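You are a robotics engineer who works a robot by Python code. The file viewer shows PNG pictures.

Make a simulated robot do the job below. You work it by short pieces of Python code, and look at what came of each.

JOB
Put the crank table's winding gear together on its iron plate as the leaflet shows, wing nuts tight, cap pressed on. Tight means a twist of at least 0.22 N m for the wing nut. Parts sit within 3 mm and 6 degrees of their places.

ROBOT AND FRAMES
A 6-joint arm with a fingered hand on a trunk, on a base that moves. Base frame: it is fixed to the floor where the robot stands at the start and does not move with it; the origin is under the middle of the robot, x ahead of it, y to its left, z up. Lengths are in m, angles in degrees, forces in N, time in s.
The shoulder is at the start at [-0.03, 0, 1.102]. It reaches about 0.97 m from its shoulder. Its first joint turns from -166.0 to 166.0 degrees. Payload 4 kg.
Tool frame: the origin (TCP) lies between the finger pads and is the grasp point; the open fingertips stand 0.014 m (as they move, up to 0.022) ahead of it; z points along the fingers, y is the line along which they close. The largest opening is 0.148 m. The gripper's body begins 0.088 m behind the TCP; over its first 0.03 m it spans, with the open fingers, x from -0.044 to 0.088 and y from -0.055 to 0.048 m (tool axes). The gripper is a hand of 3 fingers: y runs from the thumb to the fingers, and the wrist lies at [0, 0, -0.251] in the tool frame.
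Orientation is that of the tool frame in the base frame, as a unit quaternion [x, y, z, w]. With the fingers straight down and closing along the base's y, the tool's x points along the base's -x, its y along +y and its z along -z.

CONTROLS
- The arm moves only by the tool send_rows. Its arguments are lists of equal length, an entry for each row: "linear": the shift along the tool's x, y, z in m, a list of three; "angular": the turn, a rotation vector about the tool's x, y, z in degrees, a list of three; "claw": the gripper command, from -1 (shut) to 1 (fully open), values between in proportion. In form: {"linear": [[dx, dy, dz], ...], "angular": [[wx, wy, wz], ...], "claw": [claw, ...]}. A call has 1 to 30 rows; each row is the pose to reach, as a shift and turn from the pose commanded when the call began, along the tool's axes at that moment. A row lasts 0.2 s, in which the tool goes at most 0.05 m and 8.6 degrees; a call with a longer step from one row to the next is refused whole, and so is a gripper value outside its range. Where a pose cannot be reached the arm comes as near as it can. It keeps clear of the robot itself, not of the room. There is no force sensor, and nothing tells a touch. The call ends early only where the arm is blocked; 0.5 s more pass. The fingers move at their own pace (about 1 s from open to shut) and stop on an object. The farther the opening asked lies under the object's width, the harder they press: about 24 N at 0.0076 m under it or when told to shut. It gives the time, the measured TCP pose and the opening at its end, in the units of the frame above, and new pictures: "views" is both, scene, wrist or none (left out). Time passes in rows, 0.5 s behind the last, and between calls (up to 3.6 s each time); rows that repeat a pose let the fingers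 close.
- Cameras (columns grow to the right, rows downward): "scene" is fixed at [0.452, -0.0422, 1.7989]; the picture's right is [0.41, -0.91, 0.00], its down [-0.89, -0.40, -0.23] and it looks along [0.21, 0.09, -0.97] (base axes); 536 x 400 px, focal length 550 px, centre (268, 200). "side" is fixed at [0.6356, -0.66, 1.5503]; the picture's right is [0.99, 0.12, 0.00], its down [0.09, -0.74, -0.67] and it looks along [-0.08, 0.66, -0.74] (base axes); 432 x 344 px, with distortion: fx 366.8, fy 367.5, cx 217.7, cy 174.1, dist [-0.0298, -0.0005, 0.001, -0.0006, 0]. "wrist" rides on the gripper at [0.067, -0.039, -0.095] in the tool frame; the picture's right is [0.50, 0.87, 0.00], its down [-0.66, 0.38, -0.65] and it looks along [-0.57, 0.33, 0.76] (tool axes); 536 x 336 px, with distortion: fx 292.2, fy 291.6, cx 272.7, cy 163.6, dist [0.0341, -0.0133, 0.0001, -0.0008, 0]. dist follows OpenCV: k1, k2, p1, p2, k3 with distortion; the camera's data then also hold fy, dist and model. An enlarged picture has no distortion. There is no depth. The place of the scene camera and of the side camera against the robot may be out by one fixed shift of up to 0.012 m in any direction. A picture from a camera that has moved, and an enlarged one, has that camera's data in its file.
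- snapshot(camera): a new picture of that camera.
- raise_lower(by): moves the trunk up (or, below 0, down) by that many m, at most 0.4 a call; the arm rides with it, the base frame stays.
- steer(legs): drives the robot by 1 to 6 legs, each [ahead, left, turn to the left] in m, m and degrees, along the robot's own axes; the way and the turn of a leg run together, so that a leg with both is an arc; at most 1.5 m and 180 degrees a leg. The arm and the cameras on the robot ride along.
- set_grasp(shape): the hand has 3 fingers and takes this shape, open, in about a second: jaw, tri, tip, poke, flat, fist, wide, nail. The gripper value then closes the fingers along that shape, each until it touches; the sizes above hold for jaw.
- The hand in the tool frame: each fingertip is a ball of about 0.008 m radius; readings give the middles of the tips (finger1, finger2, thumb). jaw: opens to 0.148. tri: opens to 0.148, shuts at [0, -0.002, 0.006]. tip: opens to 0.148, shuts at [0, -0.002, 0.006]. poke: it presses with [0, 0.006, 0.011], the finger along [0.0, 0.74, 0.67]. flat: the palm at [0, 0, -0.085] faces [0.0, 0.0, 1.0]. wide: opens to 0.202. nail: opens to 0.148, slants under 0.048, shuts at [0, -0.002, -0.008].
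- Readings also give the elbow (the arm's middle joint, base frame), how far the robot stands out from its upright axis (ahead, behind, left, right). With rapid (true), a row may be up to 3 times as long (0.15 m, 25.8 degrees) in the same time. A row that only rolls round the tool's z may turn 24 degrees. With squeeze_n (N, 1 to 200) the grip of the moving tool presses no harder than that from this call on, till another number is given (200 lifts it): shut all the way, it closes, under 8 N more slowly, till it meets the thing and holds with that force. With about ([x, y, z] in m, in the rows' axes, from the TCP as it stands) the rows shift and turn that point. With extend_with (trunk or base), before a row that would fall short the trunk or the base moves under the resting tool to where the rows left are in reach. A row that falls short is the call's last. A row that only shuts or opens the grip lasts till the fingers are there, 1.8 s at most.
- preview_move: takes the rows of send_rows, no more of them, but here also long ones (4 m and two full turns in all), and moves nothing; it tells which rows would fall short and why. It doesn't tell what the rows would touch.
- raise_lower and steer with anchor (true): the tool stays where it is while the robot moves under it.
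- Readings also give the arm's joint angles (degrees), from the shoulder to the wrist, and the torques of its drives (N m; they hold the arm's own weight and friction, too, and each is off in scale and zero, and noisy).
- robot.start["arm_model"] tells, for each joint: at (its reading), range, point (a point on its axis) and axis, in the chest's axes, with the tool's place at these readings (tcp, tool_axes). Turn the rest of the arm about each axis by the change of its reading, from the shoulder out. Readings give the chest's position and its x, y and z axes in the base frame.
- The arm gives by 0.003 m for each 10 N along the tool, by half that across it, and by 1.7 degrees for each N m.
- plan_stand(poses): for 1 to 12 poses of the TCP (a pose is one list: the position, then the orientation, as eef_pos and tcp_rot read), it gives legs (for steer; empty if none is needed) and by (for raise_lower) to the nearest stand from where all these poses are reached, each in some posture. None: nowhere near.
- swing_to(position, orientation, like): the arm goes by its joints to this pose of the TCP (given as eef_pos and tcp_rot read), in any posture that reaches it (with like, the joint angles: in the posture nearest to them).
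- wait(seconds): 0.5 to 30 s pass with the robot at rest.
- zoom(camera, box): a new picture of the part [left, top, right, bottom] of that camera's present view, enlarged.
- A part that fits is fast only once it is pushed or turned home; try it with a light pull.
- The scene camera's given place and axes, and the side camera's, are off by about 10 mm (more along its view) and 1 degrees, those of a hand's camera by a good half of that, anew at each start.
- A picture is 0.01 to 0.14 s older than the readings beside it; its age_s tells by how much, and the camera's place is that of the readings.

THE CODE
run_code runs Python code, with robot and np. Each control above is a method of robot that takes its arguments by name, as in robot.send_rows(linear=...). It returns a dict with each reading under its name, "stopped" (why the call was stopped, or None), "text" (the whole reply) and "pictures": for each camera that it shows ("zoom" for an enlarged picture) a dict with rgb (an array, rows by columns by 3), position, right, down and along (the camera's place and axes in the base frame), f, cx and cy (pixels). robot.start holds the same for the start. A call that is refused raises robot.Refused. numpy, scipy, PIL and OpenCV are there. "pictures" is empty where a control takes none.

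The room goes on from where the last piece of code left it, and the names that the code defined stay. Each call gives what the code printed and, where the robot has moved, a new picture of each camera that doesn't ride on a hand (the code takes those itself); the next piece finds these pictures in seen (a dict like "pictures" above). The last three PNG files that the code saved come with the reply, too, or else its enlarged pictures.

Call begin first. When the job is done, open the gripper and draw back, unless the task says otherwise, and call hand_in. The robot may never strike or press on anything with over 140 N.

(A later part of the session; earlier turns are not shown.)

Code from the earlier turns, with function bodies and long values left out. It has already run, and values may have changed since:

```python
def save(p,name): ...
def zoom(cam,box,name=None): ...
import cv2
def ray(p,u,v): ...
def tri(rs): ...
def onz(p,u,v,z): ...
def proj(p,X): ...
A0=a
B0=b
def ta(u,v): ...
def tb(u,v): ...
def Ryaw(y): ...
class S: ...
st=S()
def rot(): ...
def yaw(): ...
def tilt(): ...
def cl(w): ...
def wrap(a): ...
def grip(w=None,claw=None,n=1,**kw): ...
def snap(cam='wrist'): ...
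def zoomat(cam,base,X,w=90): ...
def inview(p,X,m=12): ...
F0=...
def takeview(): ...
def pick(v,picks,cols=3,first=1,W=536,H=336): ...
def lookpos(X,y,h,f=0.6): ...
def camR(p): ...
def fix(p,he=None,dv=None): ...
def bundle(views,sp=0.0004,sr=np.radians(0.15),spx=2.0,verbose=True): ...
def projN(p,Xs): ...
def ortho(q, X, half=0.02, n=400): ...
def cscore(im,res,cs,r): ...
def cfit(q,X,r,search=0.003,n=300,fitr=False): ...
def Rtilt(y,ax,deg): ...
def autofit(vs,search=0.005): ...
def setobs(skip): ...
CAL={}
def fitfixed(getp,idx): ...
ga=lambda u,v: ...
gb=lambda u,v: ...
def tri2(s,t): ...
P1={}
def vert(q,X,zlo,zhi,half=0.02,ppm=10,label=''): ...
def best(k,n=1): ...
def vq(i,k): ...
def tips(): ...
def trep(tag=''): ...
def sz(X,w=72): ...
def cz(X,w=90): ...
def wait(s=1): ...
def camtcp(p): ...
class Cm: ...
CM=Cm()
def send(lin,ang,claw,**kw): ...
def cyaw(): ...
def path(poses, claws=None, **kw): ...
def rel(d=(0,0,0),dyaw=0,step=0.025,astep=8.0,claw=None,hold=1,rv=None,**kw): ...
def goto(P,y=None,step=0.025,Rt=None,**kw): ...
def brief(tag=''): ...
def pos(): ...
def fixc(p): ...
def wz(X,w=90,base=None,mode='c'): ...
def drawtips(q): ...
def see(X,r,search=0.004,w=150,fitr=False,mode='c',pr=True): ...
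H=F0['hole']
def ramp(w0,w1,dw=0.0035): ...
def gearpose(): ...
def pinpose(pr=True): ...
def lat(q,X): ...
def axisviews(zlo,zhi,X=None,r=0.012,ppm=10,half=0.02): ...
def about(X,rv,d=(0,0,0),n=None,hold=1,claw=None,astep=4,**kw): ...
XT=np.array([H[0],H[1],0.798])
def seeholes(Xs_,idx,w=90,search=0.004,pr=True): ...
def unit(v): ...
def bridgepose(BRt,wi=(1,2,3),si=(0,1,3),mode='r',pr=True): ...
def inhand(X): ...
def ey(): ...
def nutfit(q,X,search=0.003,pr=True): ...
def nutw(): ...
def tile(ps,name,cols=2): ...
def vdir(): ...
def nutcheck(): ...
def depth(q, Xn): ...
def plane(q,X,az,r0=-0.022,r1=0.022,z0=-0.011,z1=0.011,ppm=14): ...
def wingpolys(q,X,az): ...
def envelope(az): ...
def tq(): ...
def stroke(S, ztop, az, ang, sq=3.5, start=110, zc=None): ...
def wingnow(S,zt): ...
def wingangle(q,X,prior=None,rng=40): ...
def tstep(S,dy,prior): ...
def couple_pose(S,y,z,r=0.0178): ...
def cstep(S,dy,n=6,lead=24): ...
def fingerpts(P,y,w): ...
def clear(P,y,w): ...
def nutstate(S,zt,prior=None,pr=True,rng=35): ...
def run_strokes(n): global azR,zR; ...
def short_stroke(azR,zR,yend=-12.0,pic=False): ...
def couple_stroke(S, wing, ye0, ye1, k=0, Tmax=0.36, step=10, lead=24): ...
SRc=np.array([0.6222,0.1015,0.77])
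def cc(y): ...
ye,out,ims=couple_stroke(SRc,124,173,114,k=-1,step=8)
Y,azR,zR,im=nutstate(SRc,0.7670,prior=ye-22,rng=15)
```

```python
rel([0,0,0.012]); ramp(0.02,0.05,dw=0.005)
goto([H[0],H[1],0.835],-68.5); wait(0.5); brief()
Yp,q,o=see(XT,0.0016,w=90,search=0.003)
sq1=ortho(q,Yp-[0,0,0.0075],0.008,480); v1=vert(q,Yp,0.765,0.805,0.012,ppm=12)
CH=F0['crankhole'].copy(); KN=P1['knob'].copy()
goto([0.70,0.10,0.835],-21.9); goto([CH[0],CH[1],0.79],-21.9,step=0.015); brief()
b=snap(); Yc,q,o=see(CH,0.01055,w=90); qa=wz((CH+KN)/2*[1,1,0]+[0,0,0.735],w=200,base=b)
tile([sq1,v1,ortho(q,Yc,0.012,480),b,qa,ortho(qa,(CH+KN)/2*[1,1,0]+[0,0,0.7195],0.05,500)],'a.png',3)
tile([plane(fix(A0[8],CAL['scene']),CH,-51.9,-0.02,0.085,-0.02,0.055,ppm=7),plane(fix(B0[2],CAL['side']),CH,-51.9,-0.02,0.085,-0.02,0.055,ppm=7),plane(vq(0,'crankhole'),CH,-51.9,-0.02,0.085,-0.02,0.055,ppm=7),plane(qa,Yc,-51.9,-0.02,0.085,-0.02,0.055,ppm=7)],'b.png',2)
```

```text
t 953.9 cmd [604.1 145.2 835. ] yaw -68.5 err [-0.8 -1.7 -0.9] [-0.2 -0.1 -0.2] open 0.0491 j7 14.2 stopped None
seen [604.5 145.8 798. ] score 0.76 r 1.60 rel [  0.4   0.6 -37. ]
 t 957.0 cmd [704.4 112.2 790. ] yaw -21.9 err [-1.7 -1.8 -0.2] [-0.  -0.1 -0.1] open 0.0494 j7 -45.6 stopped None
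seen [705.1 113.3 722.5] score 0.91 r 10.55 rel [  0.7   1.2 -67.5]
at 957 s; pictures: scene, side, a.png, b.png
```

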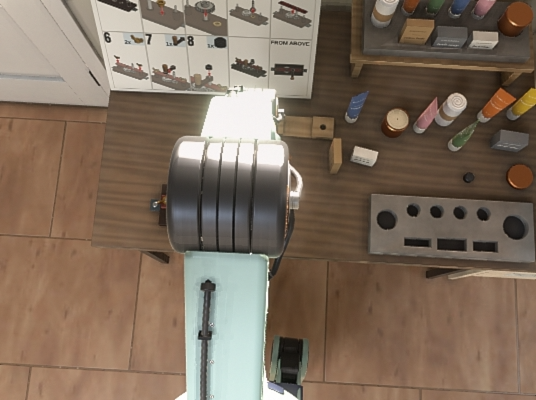

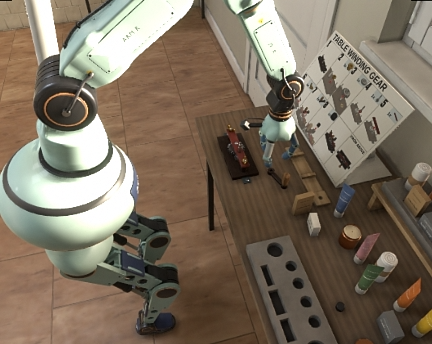

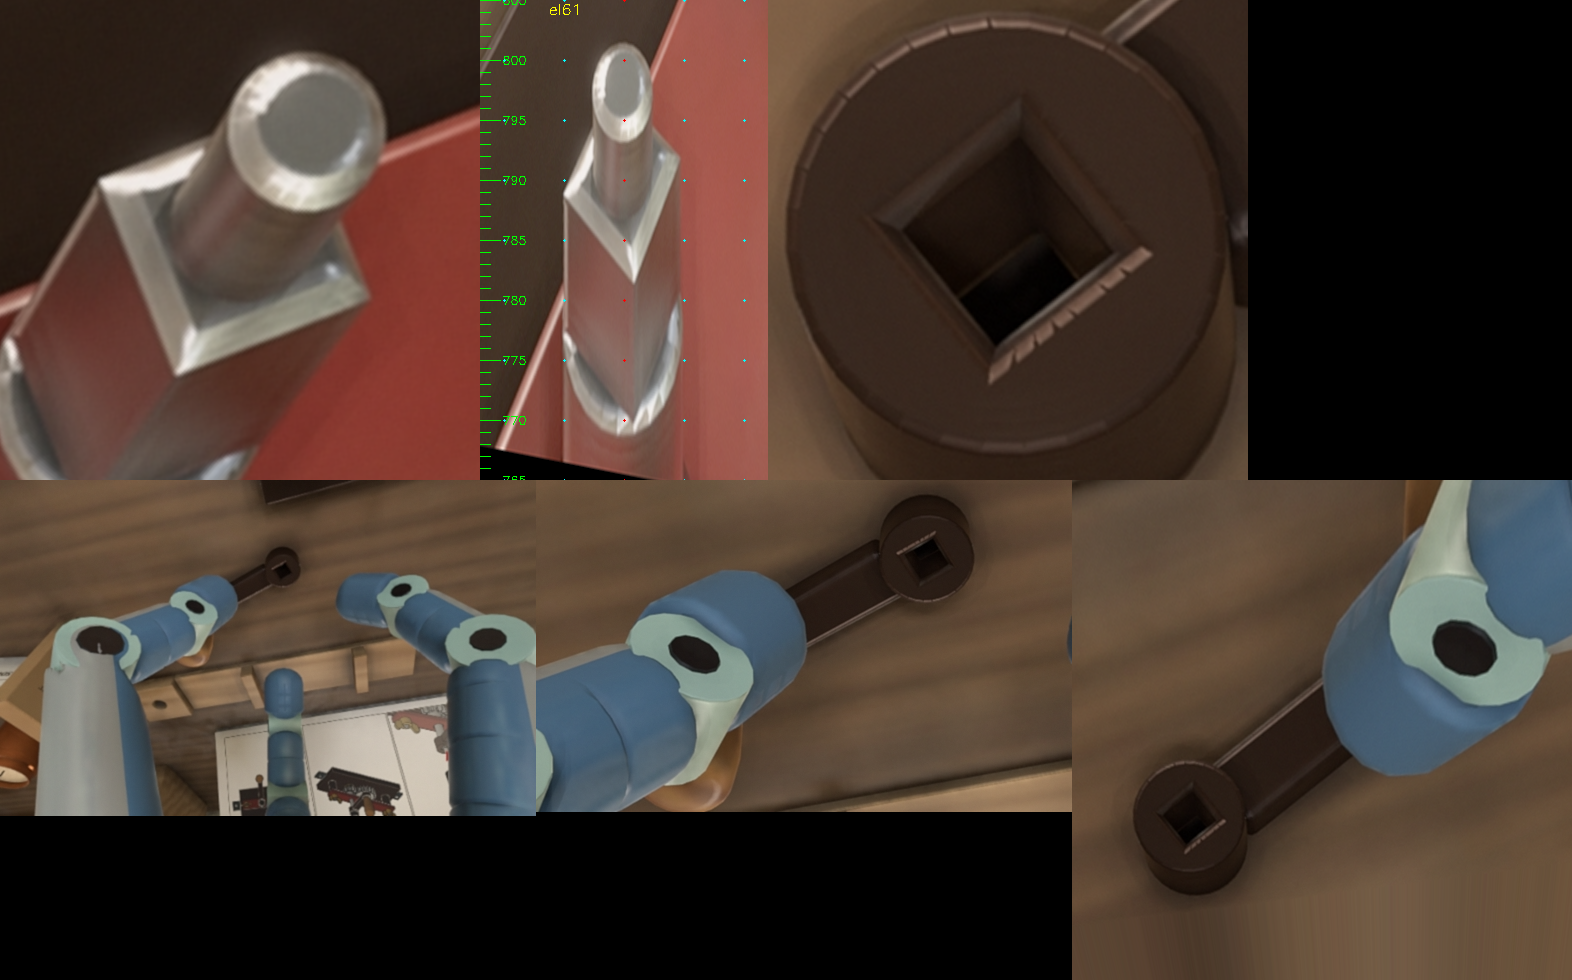

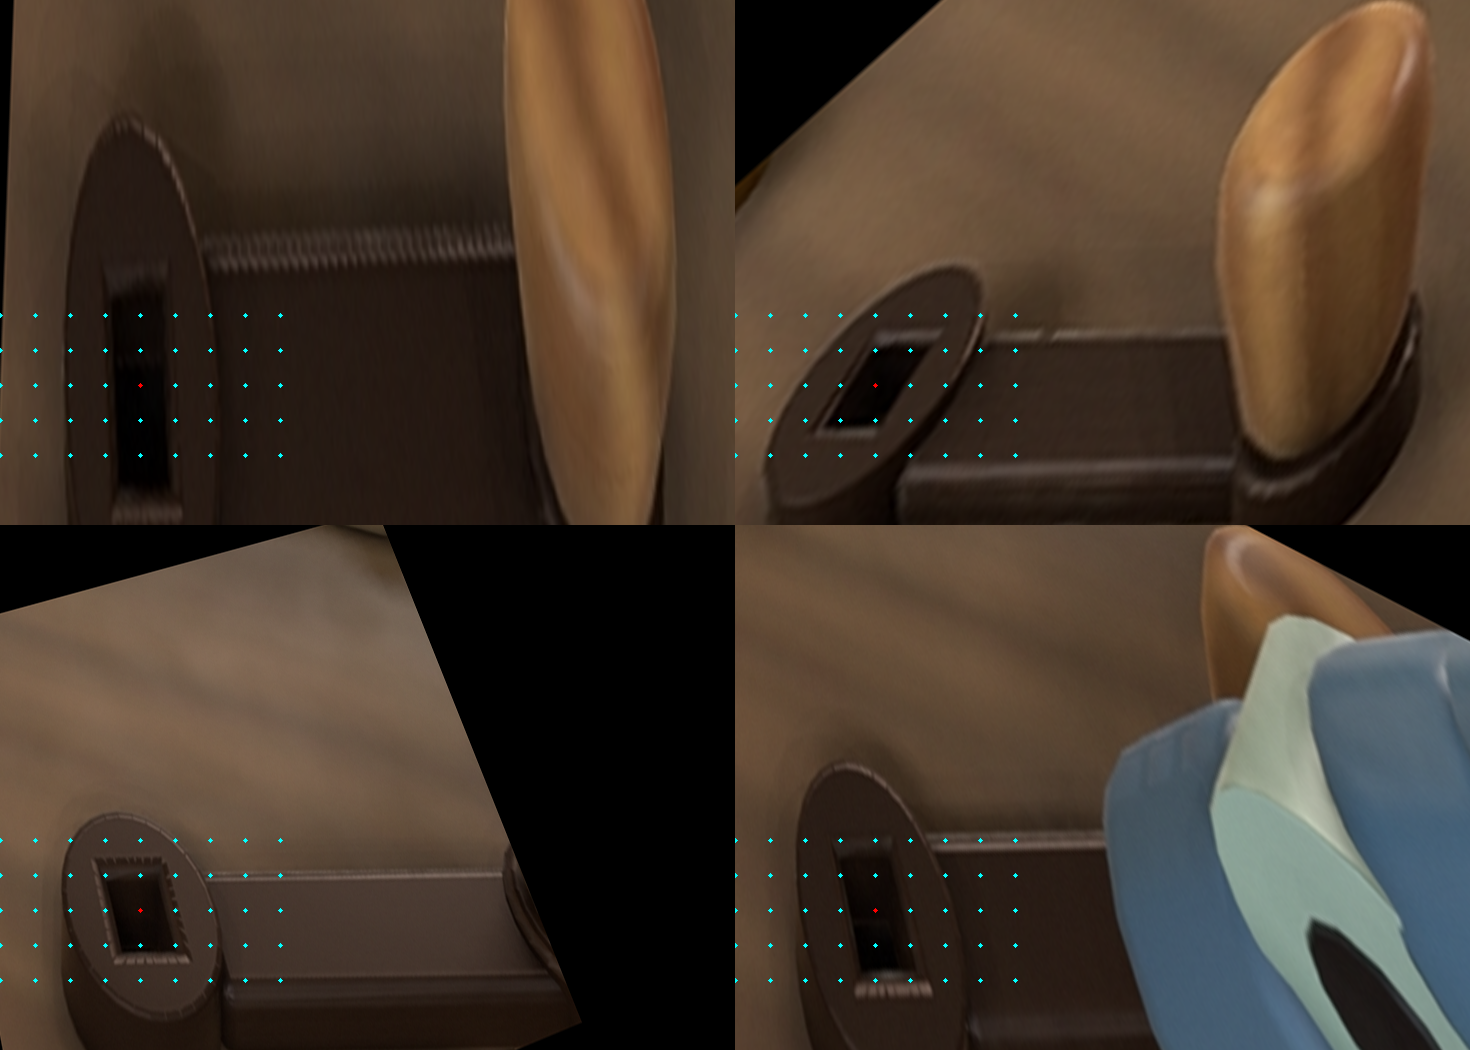

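```python
ramp(0.05,0.036,dw=0.0047); wait(0.5)
goto([Yc[0],Yc[1],0.745],-21.9,step=0.012)
Y,q,o=see(CH,0.01055,w=150)
goto([Y[0],Y[1],0.7243],-21.9,step=0.005); brief()
Ylev,qlev,o=see(CH,0.01055,w=120); b0=snap(); i_=drawtips(qlev)
grip(claw=-1,squeeze_n=4,n=1); wait(1); trep()
grip(claw=-1,squeeze_n=8,n=2); wait(0.5); trep(); brief()
q0=wz(Ylev,w=120); s0=sz((CH+KN)/2)
rel([0,0,0.010],step=0.002); wait(1); trep()
q1=wz(Ylev+[0,0,0.01],w=120); s1=sz((CH+KN)/2)
tile([i_,q0,q1,b0,snap(),s0,s1],'a.png',3)
```

```text
seen [705.9 113.7 722.5] score 0.68 r 10.55 rel [  0.7   0.3 -22.5]
 t 962.0 cmd [705.9 113.7 724.3] yaw -21.9 err [-0.5 -1.4  1.1] [-0.  -0.1 -0.2] open 0.0359 j7 -45.5 stopped None
seen [705.7 114.5 722.5] score 0.94 r 10.55 rel [-0.2  0.9 -1.8]
 open 0.0183 r [17.3 17.9 16.1] az [ 30. 147. -90.] z [5.5 5.9 5.3]
 open 0.0181 r [16.7 16.7 16.1] az [ 33. 146. -90.] z [6.1 4.8 5.3]
 t 965.4 cmd [705.9 113.7 724.3] yaw -21.9 err [-0.8 -1.   1. ] [-0.  -0.1 -0.2] open 0.0181 j7 -45.5 stopped None
 open 0.0179 r [17.7 16.8 16.1] az [ 34. 153. -90.] z [6.3 5.2 5.3]
at 968 s; pictures: scene, side, a.png
```

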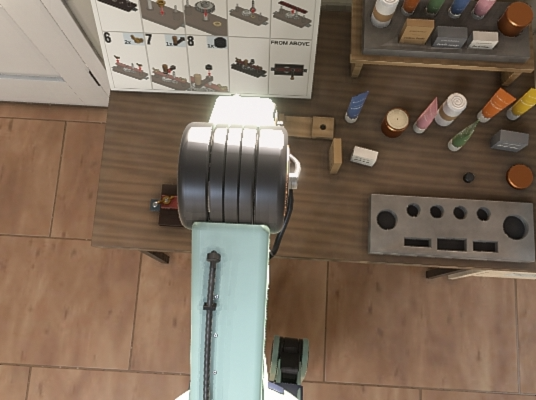

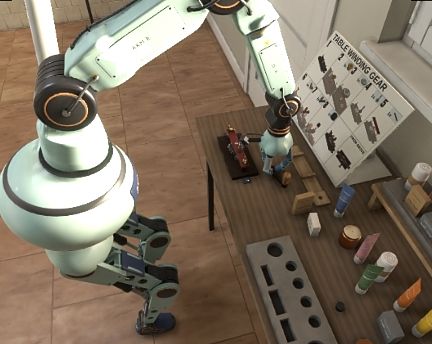

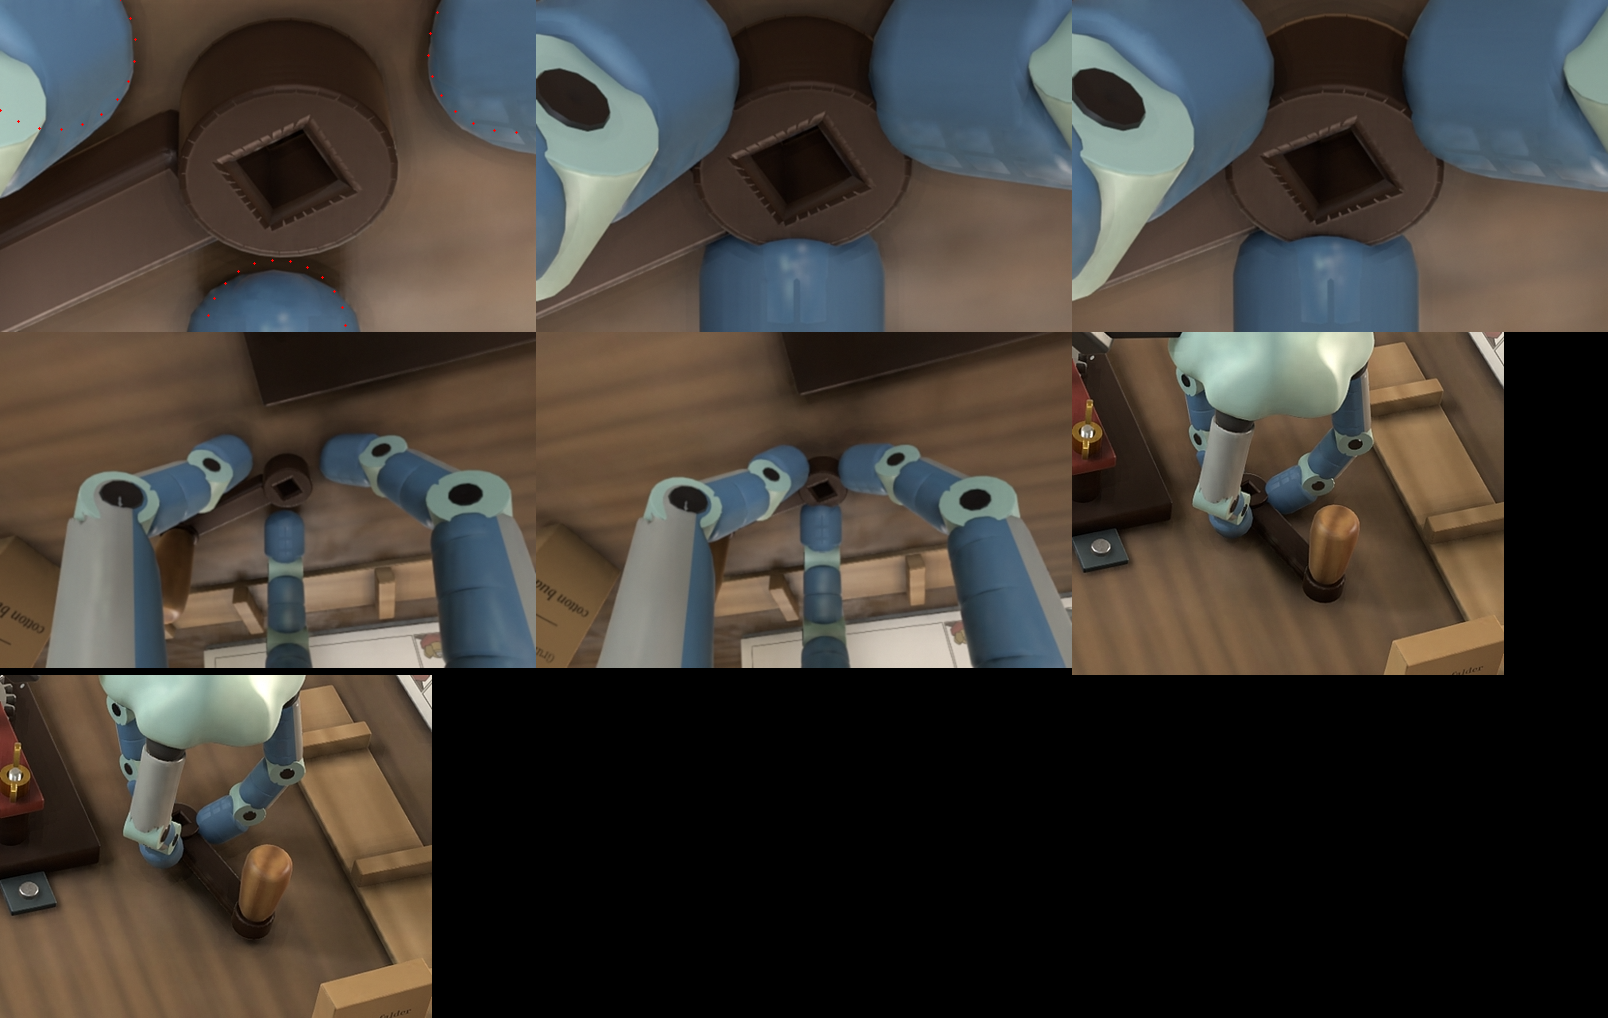

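```python
rel([0,0,0.010],step=0.003); trep()
def crankpose(Xh,az,pr=True,pics=True):
    # hub top centre from the hand camera; knob boss from the side camera
    q=wz(Xh,w=100); Y,sc,o,_=cfit(q,Xh,0.01055,0.003)
    s_=sz(Xh+0.03*np.array([np.cos(np.radians(az)),np.sin(np.radians(az)),0]))
    if pr: print('hub',((Y-CM.P)*1e3).round(2),round(sc,2))
    return Y,q,o,s_
Xh=Ylev+[0,0,0.02]
Y,q,o,sA=crankpose(Xh,-51.9)
wait(4); trep()
Y,q,o,sB=crankpose(Xh,-51.9)
pl=lambda s,X: plane(s,X,-51.9,-0.02,0.085,-0.03,0.055,ppm=6)
tile([pl(s0,CH),pl(sA,CH+[0,0,0.02]),pl(sB,CH+[0,0,0.02])],'a.png',3)
```

```text
open 0.0179 r [17.7 16.6 16.1] az [ 34. 147. -90.] z [6.3 5.2 5.3]
hub [ 0.58  1.05 -1.84] 0.7
 open 0.0182 r [17.3 16.6 16.1] az [ 30. 147. -90.] z [6.3 5.2 5.3]
hub [ 0.54  1.07 -1.84] 0.63
at 973 s; pictures: scene, side, a.png
```

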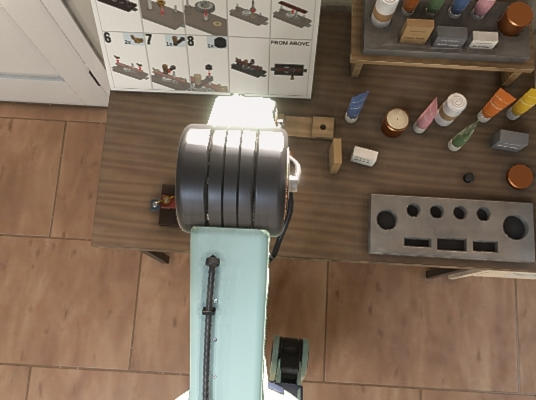

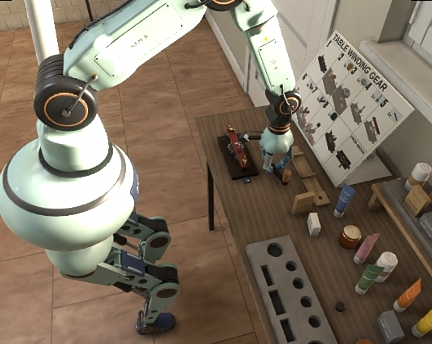

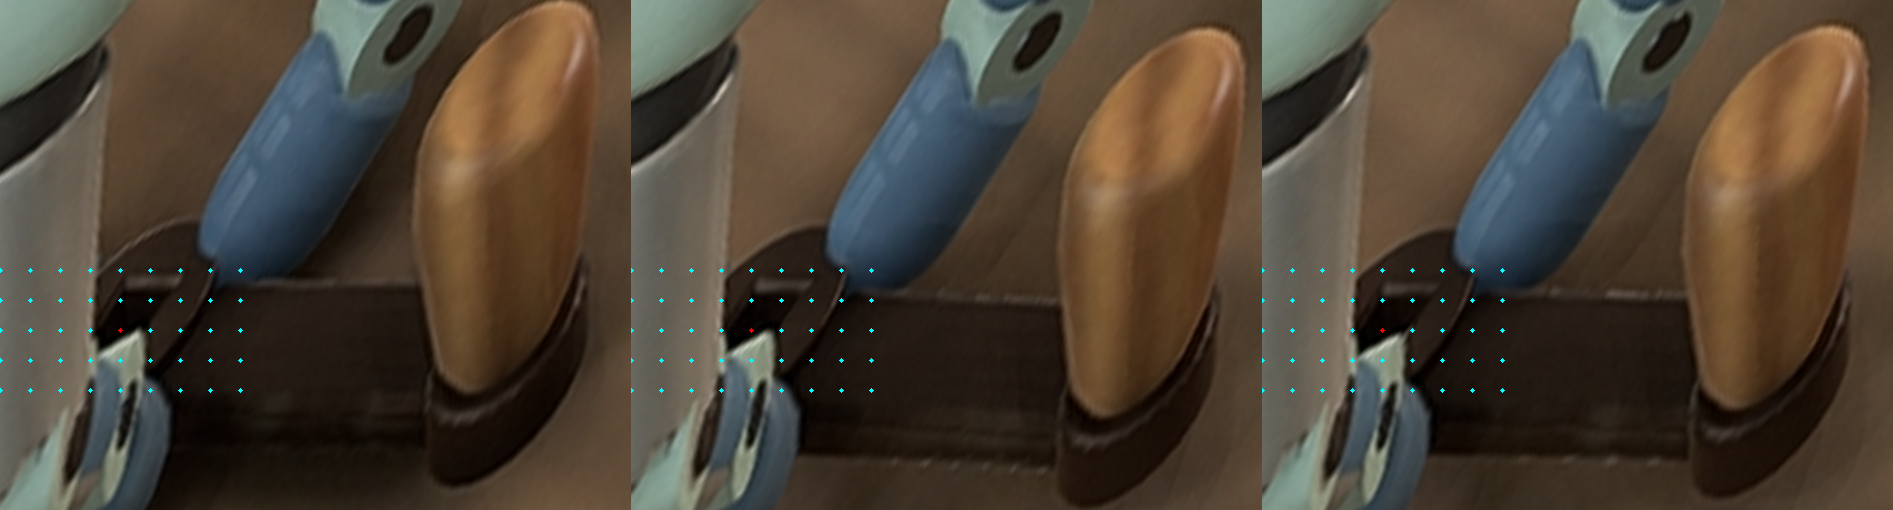

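```python
hub_t=CM.R.inv().apply(Y-CM.P)
def hubw(): return CM.P+CM.R.apply(hub_t)
ua=np.array([np.cos(np.radians(-51.9)),np.sin(np.radians(-51.9)),0])
about(hubw(),np.cross(ua,[0,0,1])*2.0)
rel([0,0,0.835-CM.P[2]],step=0.01)
d=XT-hubw(); about(hubw(),[0,0,-106.4],d=[d[0],d[1],0],astep=4); brief(); trep()
rel([0,0,0.822-hubw()[2]],step=0.005)
Yh,q,o=see(hubw(),0.01055,w=100); Yp,q2,o2=see(XT,0.0016,w=90,search=0.003); print((Yp-Yh)*1e3)
s_=sz(Yh+[-0.025,-0.01,0])
tile([ortho(q,Yh,0.012,480),q2,o2,snap(),s_,plane(s_,Yh,201.8,-0.02,0.085,-0.03,0.055,ppm=5)],'a.png',3)
```

```text
t 981.4 cmd [603.2 146.  835. ] yaw -128.3 err [-1.6 -1.1 -1.6] [-0.1 -0.2  0.2] open 0.0173 j7 72.7 stopped None
 open 0.0173 r [17.1 16.7 16.1] az [ 30. 146. -90.] z [6.8 5.5 5.3]
seen [604.2 144.9 822. ] score 0.74 r 10.55 rel [ 0.9 -1.2 -1.9]
seen [605.5 147.7 798. ] score 0.43 r 1.60 rel [  2.2   1.7 -25.9]
[  1.2975   2.8372 -24.    ]
at 983 s; pictures: scene, side, a.png
```

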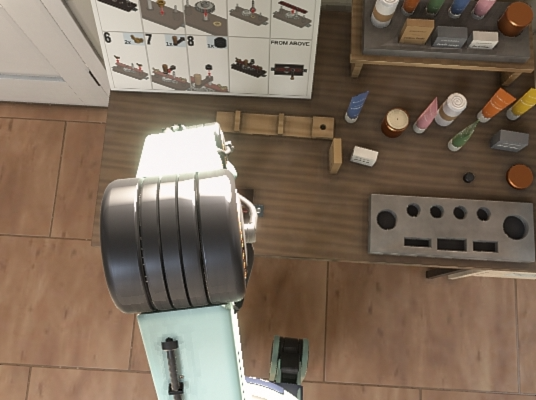

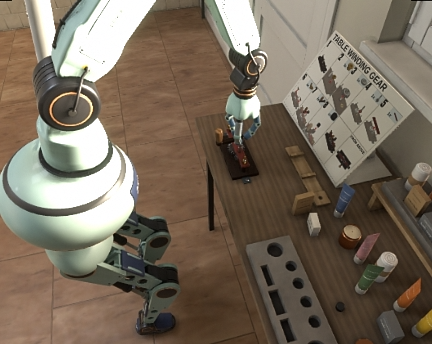

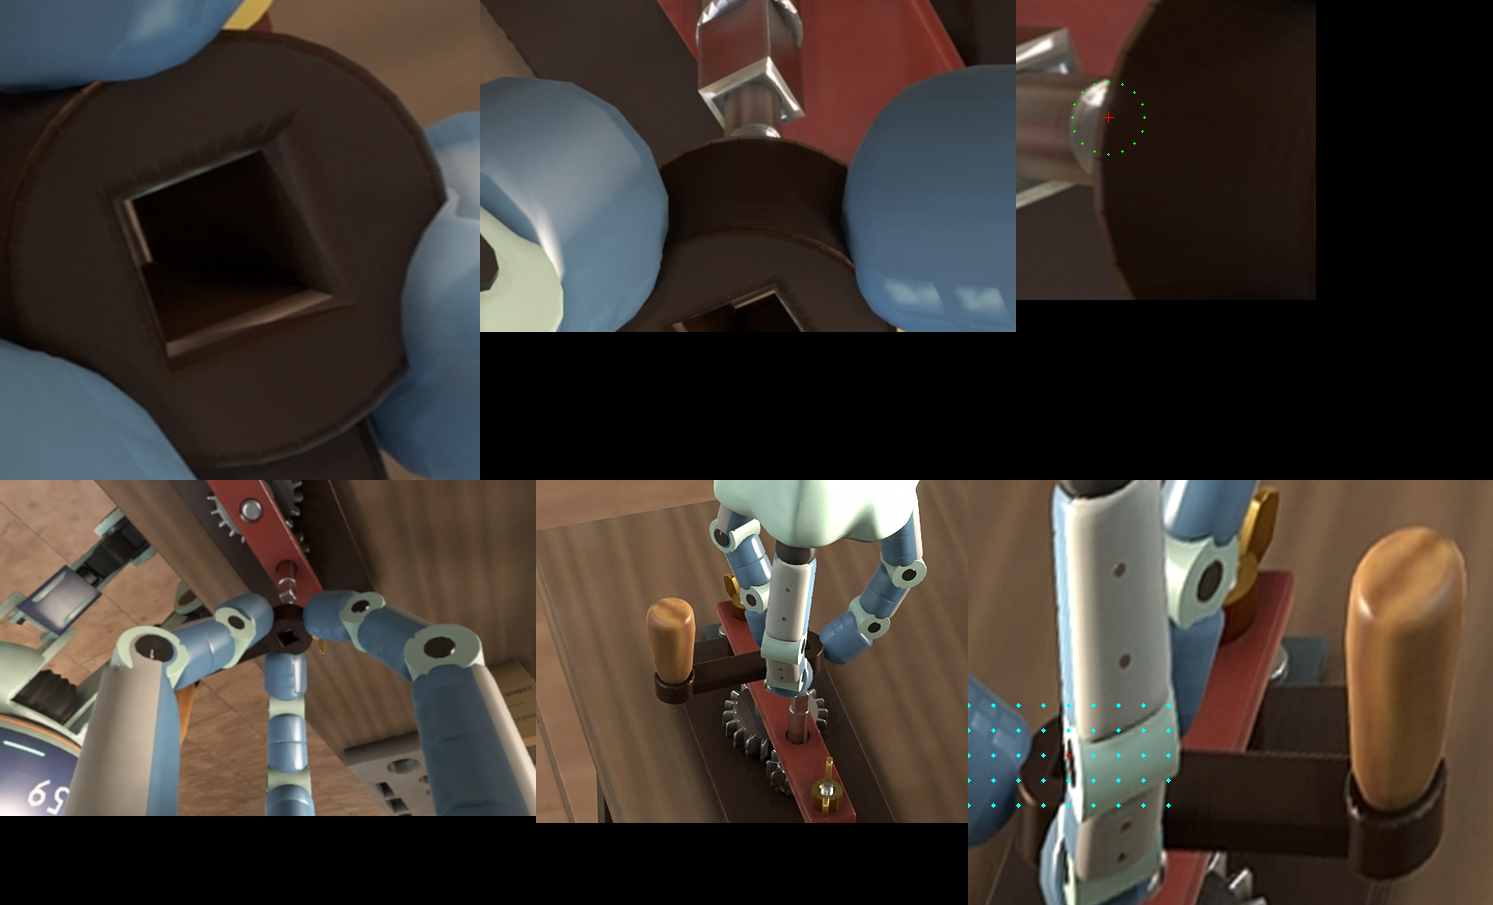

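```python
im=ortho(q2,[Yh[0],Yh[1],0.7897],0.008,480); cv2.drawMarker(im,(240,240),(0,255,0),cv2.MARKER_CROSS,20,1)
a_=np.radians(21.8)
sqp=np.array([[Yh[0]+0.00495*np.cos(a_+np.pi/4+k*np.pi/2),Yh[1]+0.00495*np.sin(a_+np.pi/4+k*np.pi/2)] for k in range(4)])
px=np.c_[240-(sqp[:,1]-Yh[1])*3e4,240-(sqp[:,0]-Yh[0])*3e4].astype(np.int32); cv2.polylines(im,[px],True,(0,255,0),1)
Xc=np.array([H[0],H[1],0.7584]); Yc,qc,oc=see(Xc,0.0063,w=90,search=0.003)
Yb,sc,ob,_=cfit(q2,Yh-[0,0,0.012],0.0105,0.002); print('hub bottom',(Yb-Yh)*1e3,sc)
tile([im,vert(q2,Yh,0.77,0.82,0.015),oc,ob],'a.png',4)
```

```text
seen [604.8 146.3 758.4] score 0.89 r 6.30 rel [  1.6   0.3 -65.5]
hub bottom [ -0.088    0.6273 -12.    ] 0.40846327718301084
at 983 s; pictures: a.png
```

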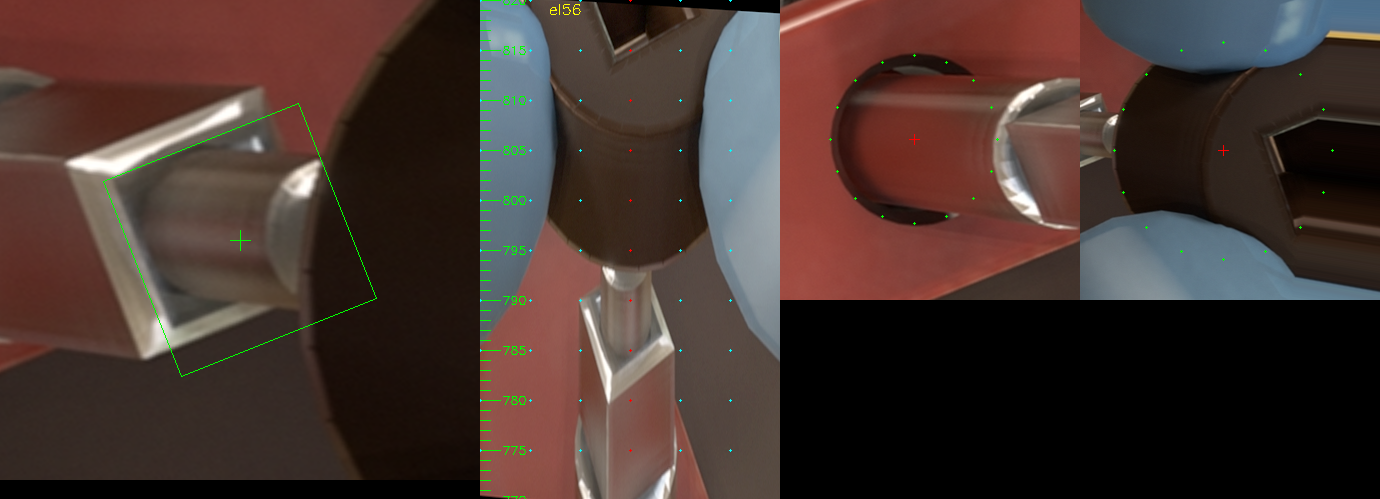

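```python
hub_t=CM.R.inv().apply(Yh-CM.P)
rel([0.00055,0.0012,-0.008],step=0.002,dyaw=0.5); ims=[]
def hubcheck():
    q=wz(hubw(),w=100); Y,sc,o,_=cfit(q,hubw(),0.01055,0.003); e=Y-hubw(); v=vdir()
    print('hub z(cmd) %.1f'%(hubw()[2]*1e3),'along %.2f lat %.2f'%(e@v*1e3,np.cross(v,e)[2]*1e3),'sc %.2f'%sc,'zerr %.1f'%((pos()-CM.P)[2]*1e3),'tq',st.r['joint torques'],'tipz',(tips()[:,2]*1e3).round(1))
    return np.linalg.norm(e),q
for dz in (0.010,0.004,0.004):
    rel([0,0,-dz],step=0.001); e,q=hubcheck(); ims.append(q)
    if e>0.0012 or (pos()-CM.P)[2]>0.0015: break
tile(ims+[sz(hubw()+[-0.025,-0.01,0])],'a.png',2)
```

```text
hub z(cmd) 804.0 along -0.01 lat 0.31 sc 0.63 zerr 0.6 tq [-0.59, -17.35, -0.13, -3.45, 0.01, 0.01, -0.06] tipz [6.8 5.5 4.9]
hub z(cmd) 800.0 along 0.83 lat -0.08 sc 0.45 zerr 0.8 tq [-0.97, -16.27, -0.24, -3.91, 0.06, -0.1, -0.01] tipz [5.  4.5 5.1]
hub z(cmd) 796.0 along 0.41 lat -0.33 sc 0.46 zerr 0.3 tq [-1.08, -18.22, 0.24, -3.06, 0.05, 0.03, -0.07] tipz [5.  4.5 5.1]
at 989 s; pictures: scene, side, a.png
```

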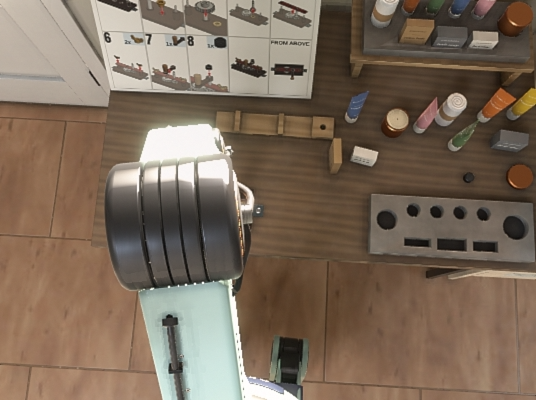

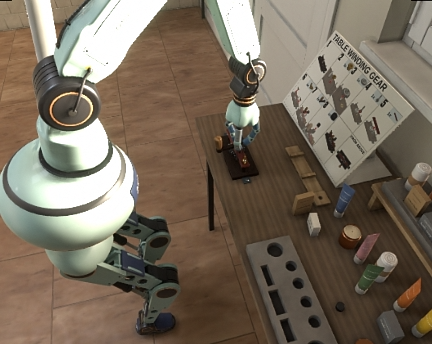

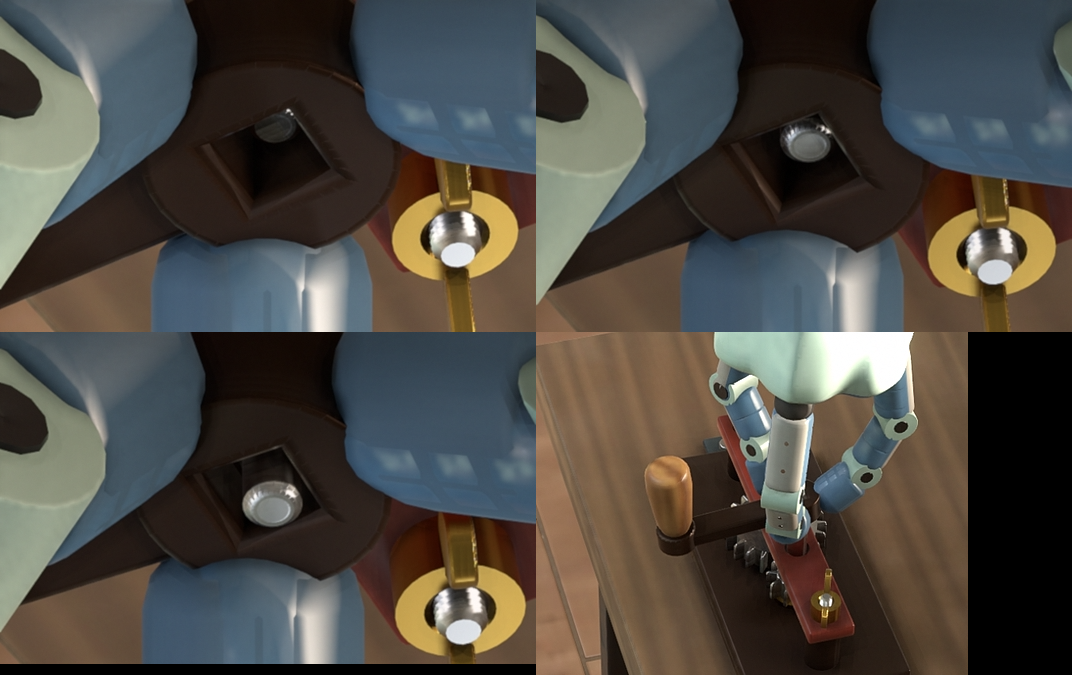

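```python
ims=[]
for dz in (0.004,0.003):
    rel([0,0,-dz],step=0.001); e,q=hubcheck(); ims.append(q)
ramp(0.018,0.04); wait(0.5); rel([0,0,0.03],step=0.008); brief()
Xh=np.array([H[0],H[1],0.790])
Yh,q,o=see(Xh,0.01055,w=90); Yp,sc,o2,_=cfit(q,XT,0.0016,0.003); 
v=vdir(); print('hub-pin along',(Yh-Yp)@v*1e3,'lat',np.cross(v,Yh-Yp)[2]*1e3)
s_=sz(Xh+[-0.025,-0.01,-0.005])
tile(ims+[q,vert(q,Yp,0.765,0.805,0.015),s_,plane(s_,Xh,201.5,-0.02,0.085,-0.03,0.055,ppm=5)],'a.png',3)
```

```text
hub z(cmd) 792.0 along 0.07 lat -0.14 sc 0.49 zerr 1.6 tq [-0.7, -17.79, 0.05, -3.1, 0.07, 0.0, -0.06] tipz [5.8 4.7 5.1]
hub z(cmd) 789.0 along 1.18 lat -0.16 sc 0.39 zerr -1.0 tq [-0.69, -17.15, -0.45, -2.81, 0.08, 0.07, -0.01] tipz [5.4 4.3 5.3]
 t 995.9 cmd [603.8 147.2 820.9] yaw -127.8 err [-1.4 -1.9 -0.6] [-0.1 -0.1 -0.3] open 0.0404 j7 72.8 stopped None
seen [603.5 144.7 790. ] score 0.81 r 10.55 rel [ -0.3  -2.6 -30.9]
hub-pin along 0.48972689035083405 lat 0.257306958019186
at 996 s; pictures: scene, side, a.png
```

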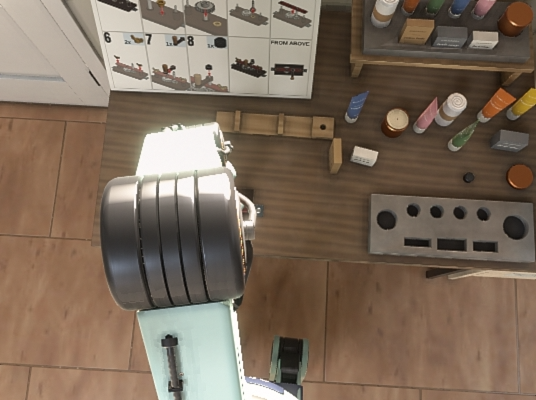

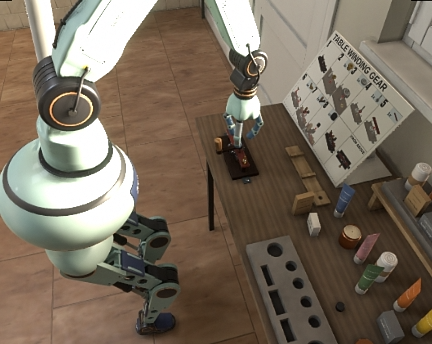

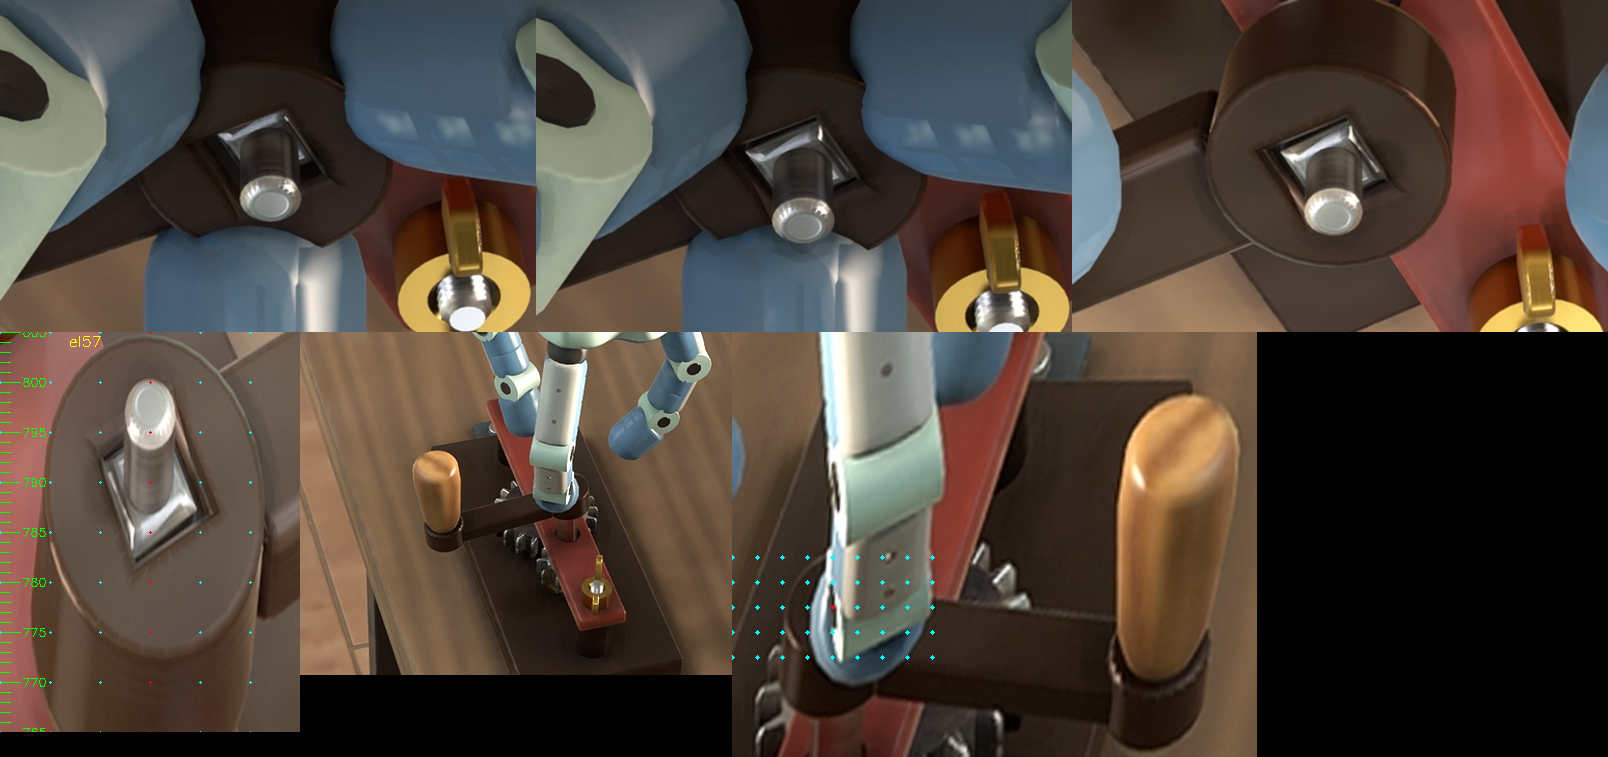

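```python
rel([0,0,0.04]); grip(0.10)
Km=np.array([H[0]-0.03,H[1]-0.012,0.80])
a_=np.radians(-98.5+30)
goto([Km[0]-0.035*np.cos(a_),Km[1]-0.035*np.sin(a_),0.865],-98.5); wait(0.5); brief()
b=snap(); qA=wz(Km,w=190,base=b,mode='r')
YA=cfit(wz(XT,w=90,base=b,mode='r'),XT,0.0016,0.003)[0]; print(YA*1e3)
goto([Km[0]+0.035*np.cos(a_),Km[1]+0.035*np.sin(a_),0.865],81.5); wait(0.5); brief()
b2=snap(); qB=wz(Km,w=190,base=b2,mode='r')
YB=cfit(wz(XT,w=90,base=b2,mode='r'),XT,0.0016,0.003)[0]; print(YB*1e3)
tile([plane(qA,YA-[0,0,0.008],201.5,-0.02,0.085,-0.035,0.055,ppm=8),plane(qB,YB-[0,0,0.008],201.5,-0.02,0.085,-0.035,0.055,ppm=8)],'a.png',2)
tile([ortho(qA,[Km[0],Km[1],0.787],0.05,700),ortho(qB,[Km[0],Km[1],0.787],0.05,700)],'b.png',2)
```

```text
t 999.8 cmd [561.2 165.7 865. ] yaw -98.5 err [-0.1 -0.5 -1.5] [-0.1 -0.1 -0.1] open 0.0972 j7 51.7 stopped None
[603.334  144.4807 798.    ]
 t 1005.8 cmd [586.9 100.6 865. ] yaw 81.5 err [-1.5 -0.7 -1. ] [-0.1 -0.2 -0. ] open 0.0972 j7 -141.9 stopped None
[603.3516 144.2455 798.    ]
at 1006 s; pictures: scene, side, a.png, b.png
```

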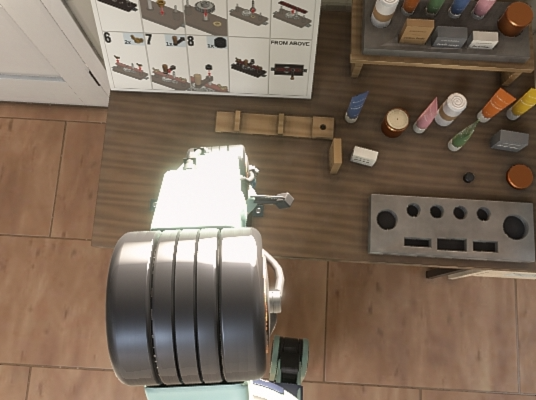

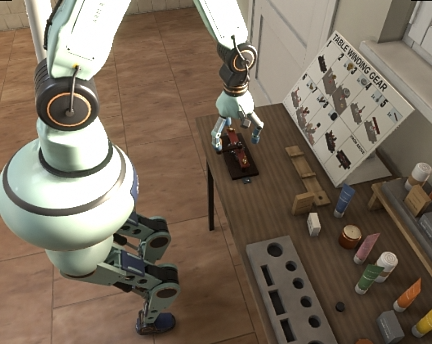

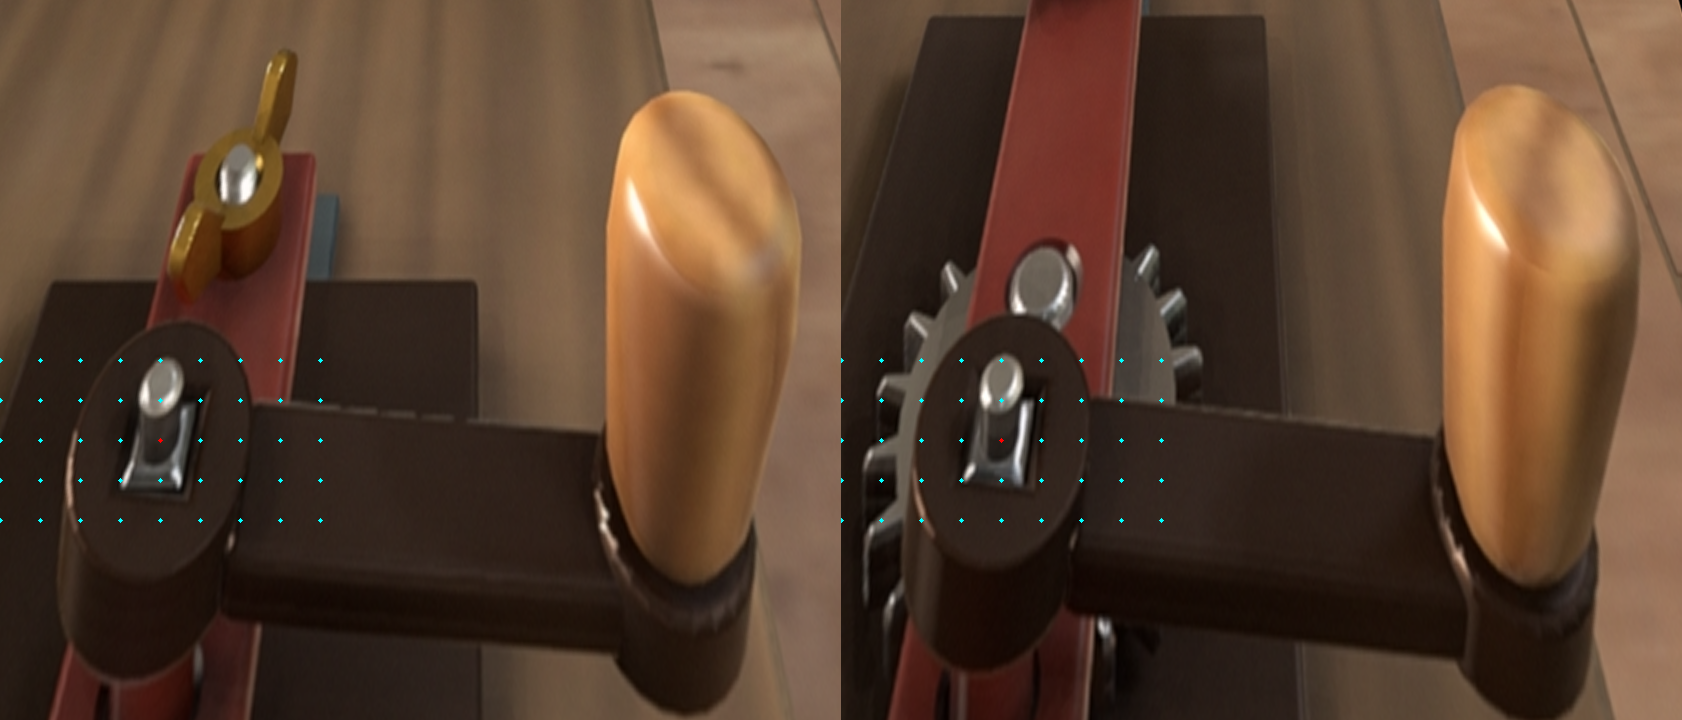

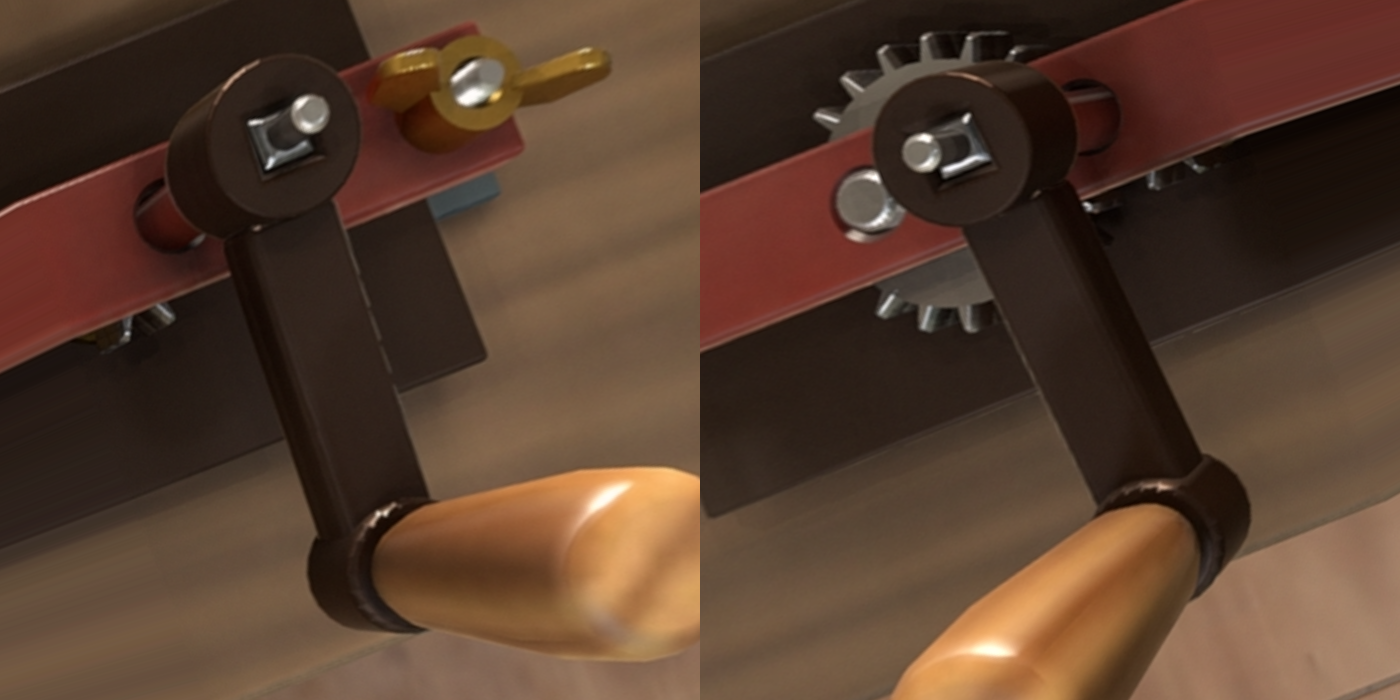

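```python
goto([H[0],H[1],0.865],-128.5); grip(0.03); ramp(0.03,0.005); wait(1); trep()
goto([H[0],H[1],0.825],step=0.01)
Yh,q,o=see(Xh,0.01055,w=120)
goto([Yh[0]+0.0005,Yh[1]+0.0004,0.806],step=0.004); ims=[]
def droopview():
    s_=sz(Xh+[-0.025,-0.01,-0.005]); return plane(s_,Xh,201.5,-0.02,0.085,-0.035,0.055,ppm=5)
ims.append(droopview())
for i in range(4):
    rel([0,0,-0.0022],step=0.0011); brief(); trep(); print(st.r['joint torques']); ims.append(droopview())
rel([0,0,0.03],step=0.004); ims.append(droopview())
tile(ims,'a.png',3)
```

```text
open 0.0046 r [10.3 10.1  9.6] az [ 25. 148. -89.] z [5.4 6.4 7. ]
seen [603.1 143.9 790. ] score 0.53 r 10.55 rel [ -1.   -1.3 -35. ]
 t 1022.3 cmd [603.6 144.3 803.8] yaw -128.5 err [-0.  -0.2  0.2] [-0.  -0.3 -0.1] open 0.0046 j7 74.7 stopped None
 open 0.0046 r [ 8.8 10.1  9.6] az [ 33. 148. -89.] z [5.2 6.4 7. ]
[-0.33, -15.34, -0.23, -2.19, -0.04, 0.06, -0.02]
 t 1023.1 cmd [603.6 144.3 801.6] yaw -128.5 err [-0.1  0.4  2.4] [ 0.  -0.4 -0.1] open 0.0054 j7 74.9 stopped None
 open 0.0054 r [ 9.1 10.  11. ] az [ 29. 147. -87.] z [6.3 6.1 6. ]
[-0.49, -13.58, -0.35, -1.21, -0.04, 0.34, 0.01]
 t 1024.2 cmd [603.6 144.3 799.4] yaw -128.5 err [-0.  -0.1  4.3] [ 0.  -0.4 -0.1] open 0.0059 j7 75.1 stopped None
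 open 0.0059 r [10.8  9.5 11. ] az [ 31. 147. -87.] z [4.9 5.9 6. ]
[-1.23, -11.09, -0.14, -0.78, 0.1, 0.21, -0.01]
 t 1025.2 cmd [603.6 144.3 797.2] yaw -128.5 err [1.  0.3 5.3] [-0.  -0.5 -0.2] open 0.0046 j7 75.2 stopped None
 open 0.0046 r [ 9.3 10.2 11. ] az [ 30. 152. -87.] z [4.6 5.9 6. ]
[-1.03, -8.73, 0.0, -0.28, 0.19, 0.18, -0.07]
at 1027 s; pictures: scene, side, a.png
```

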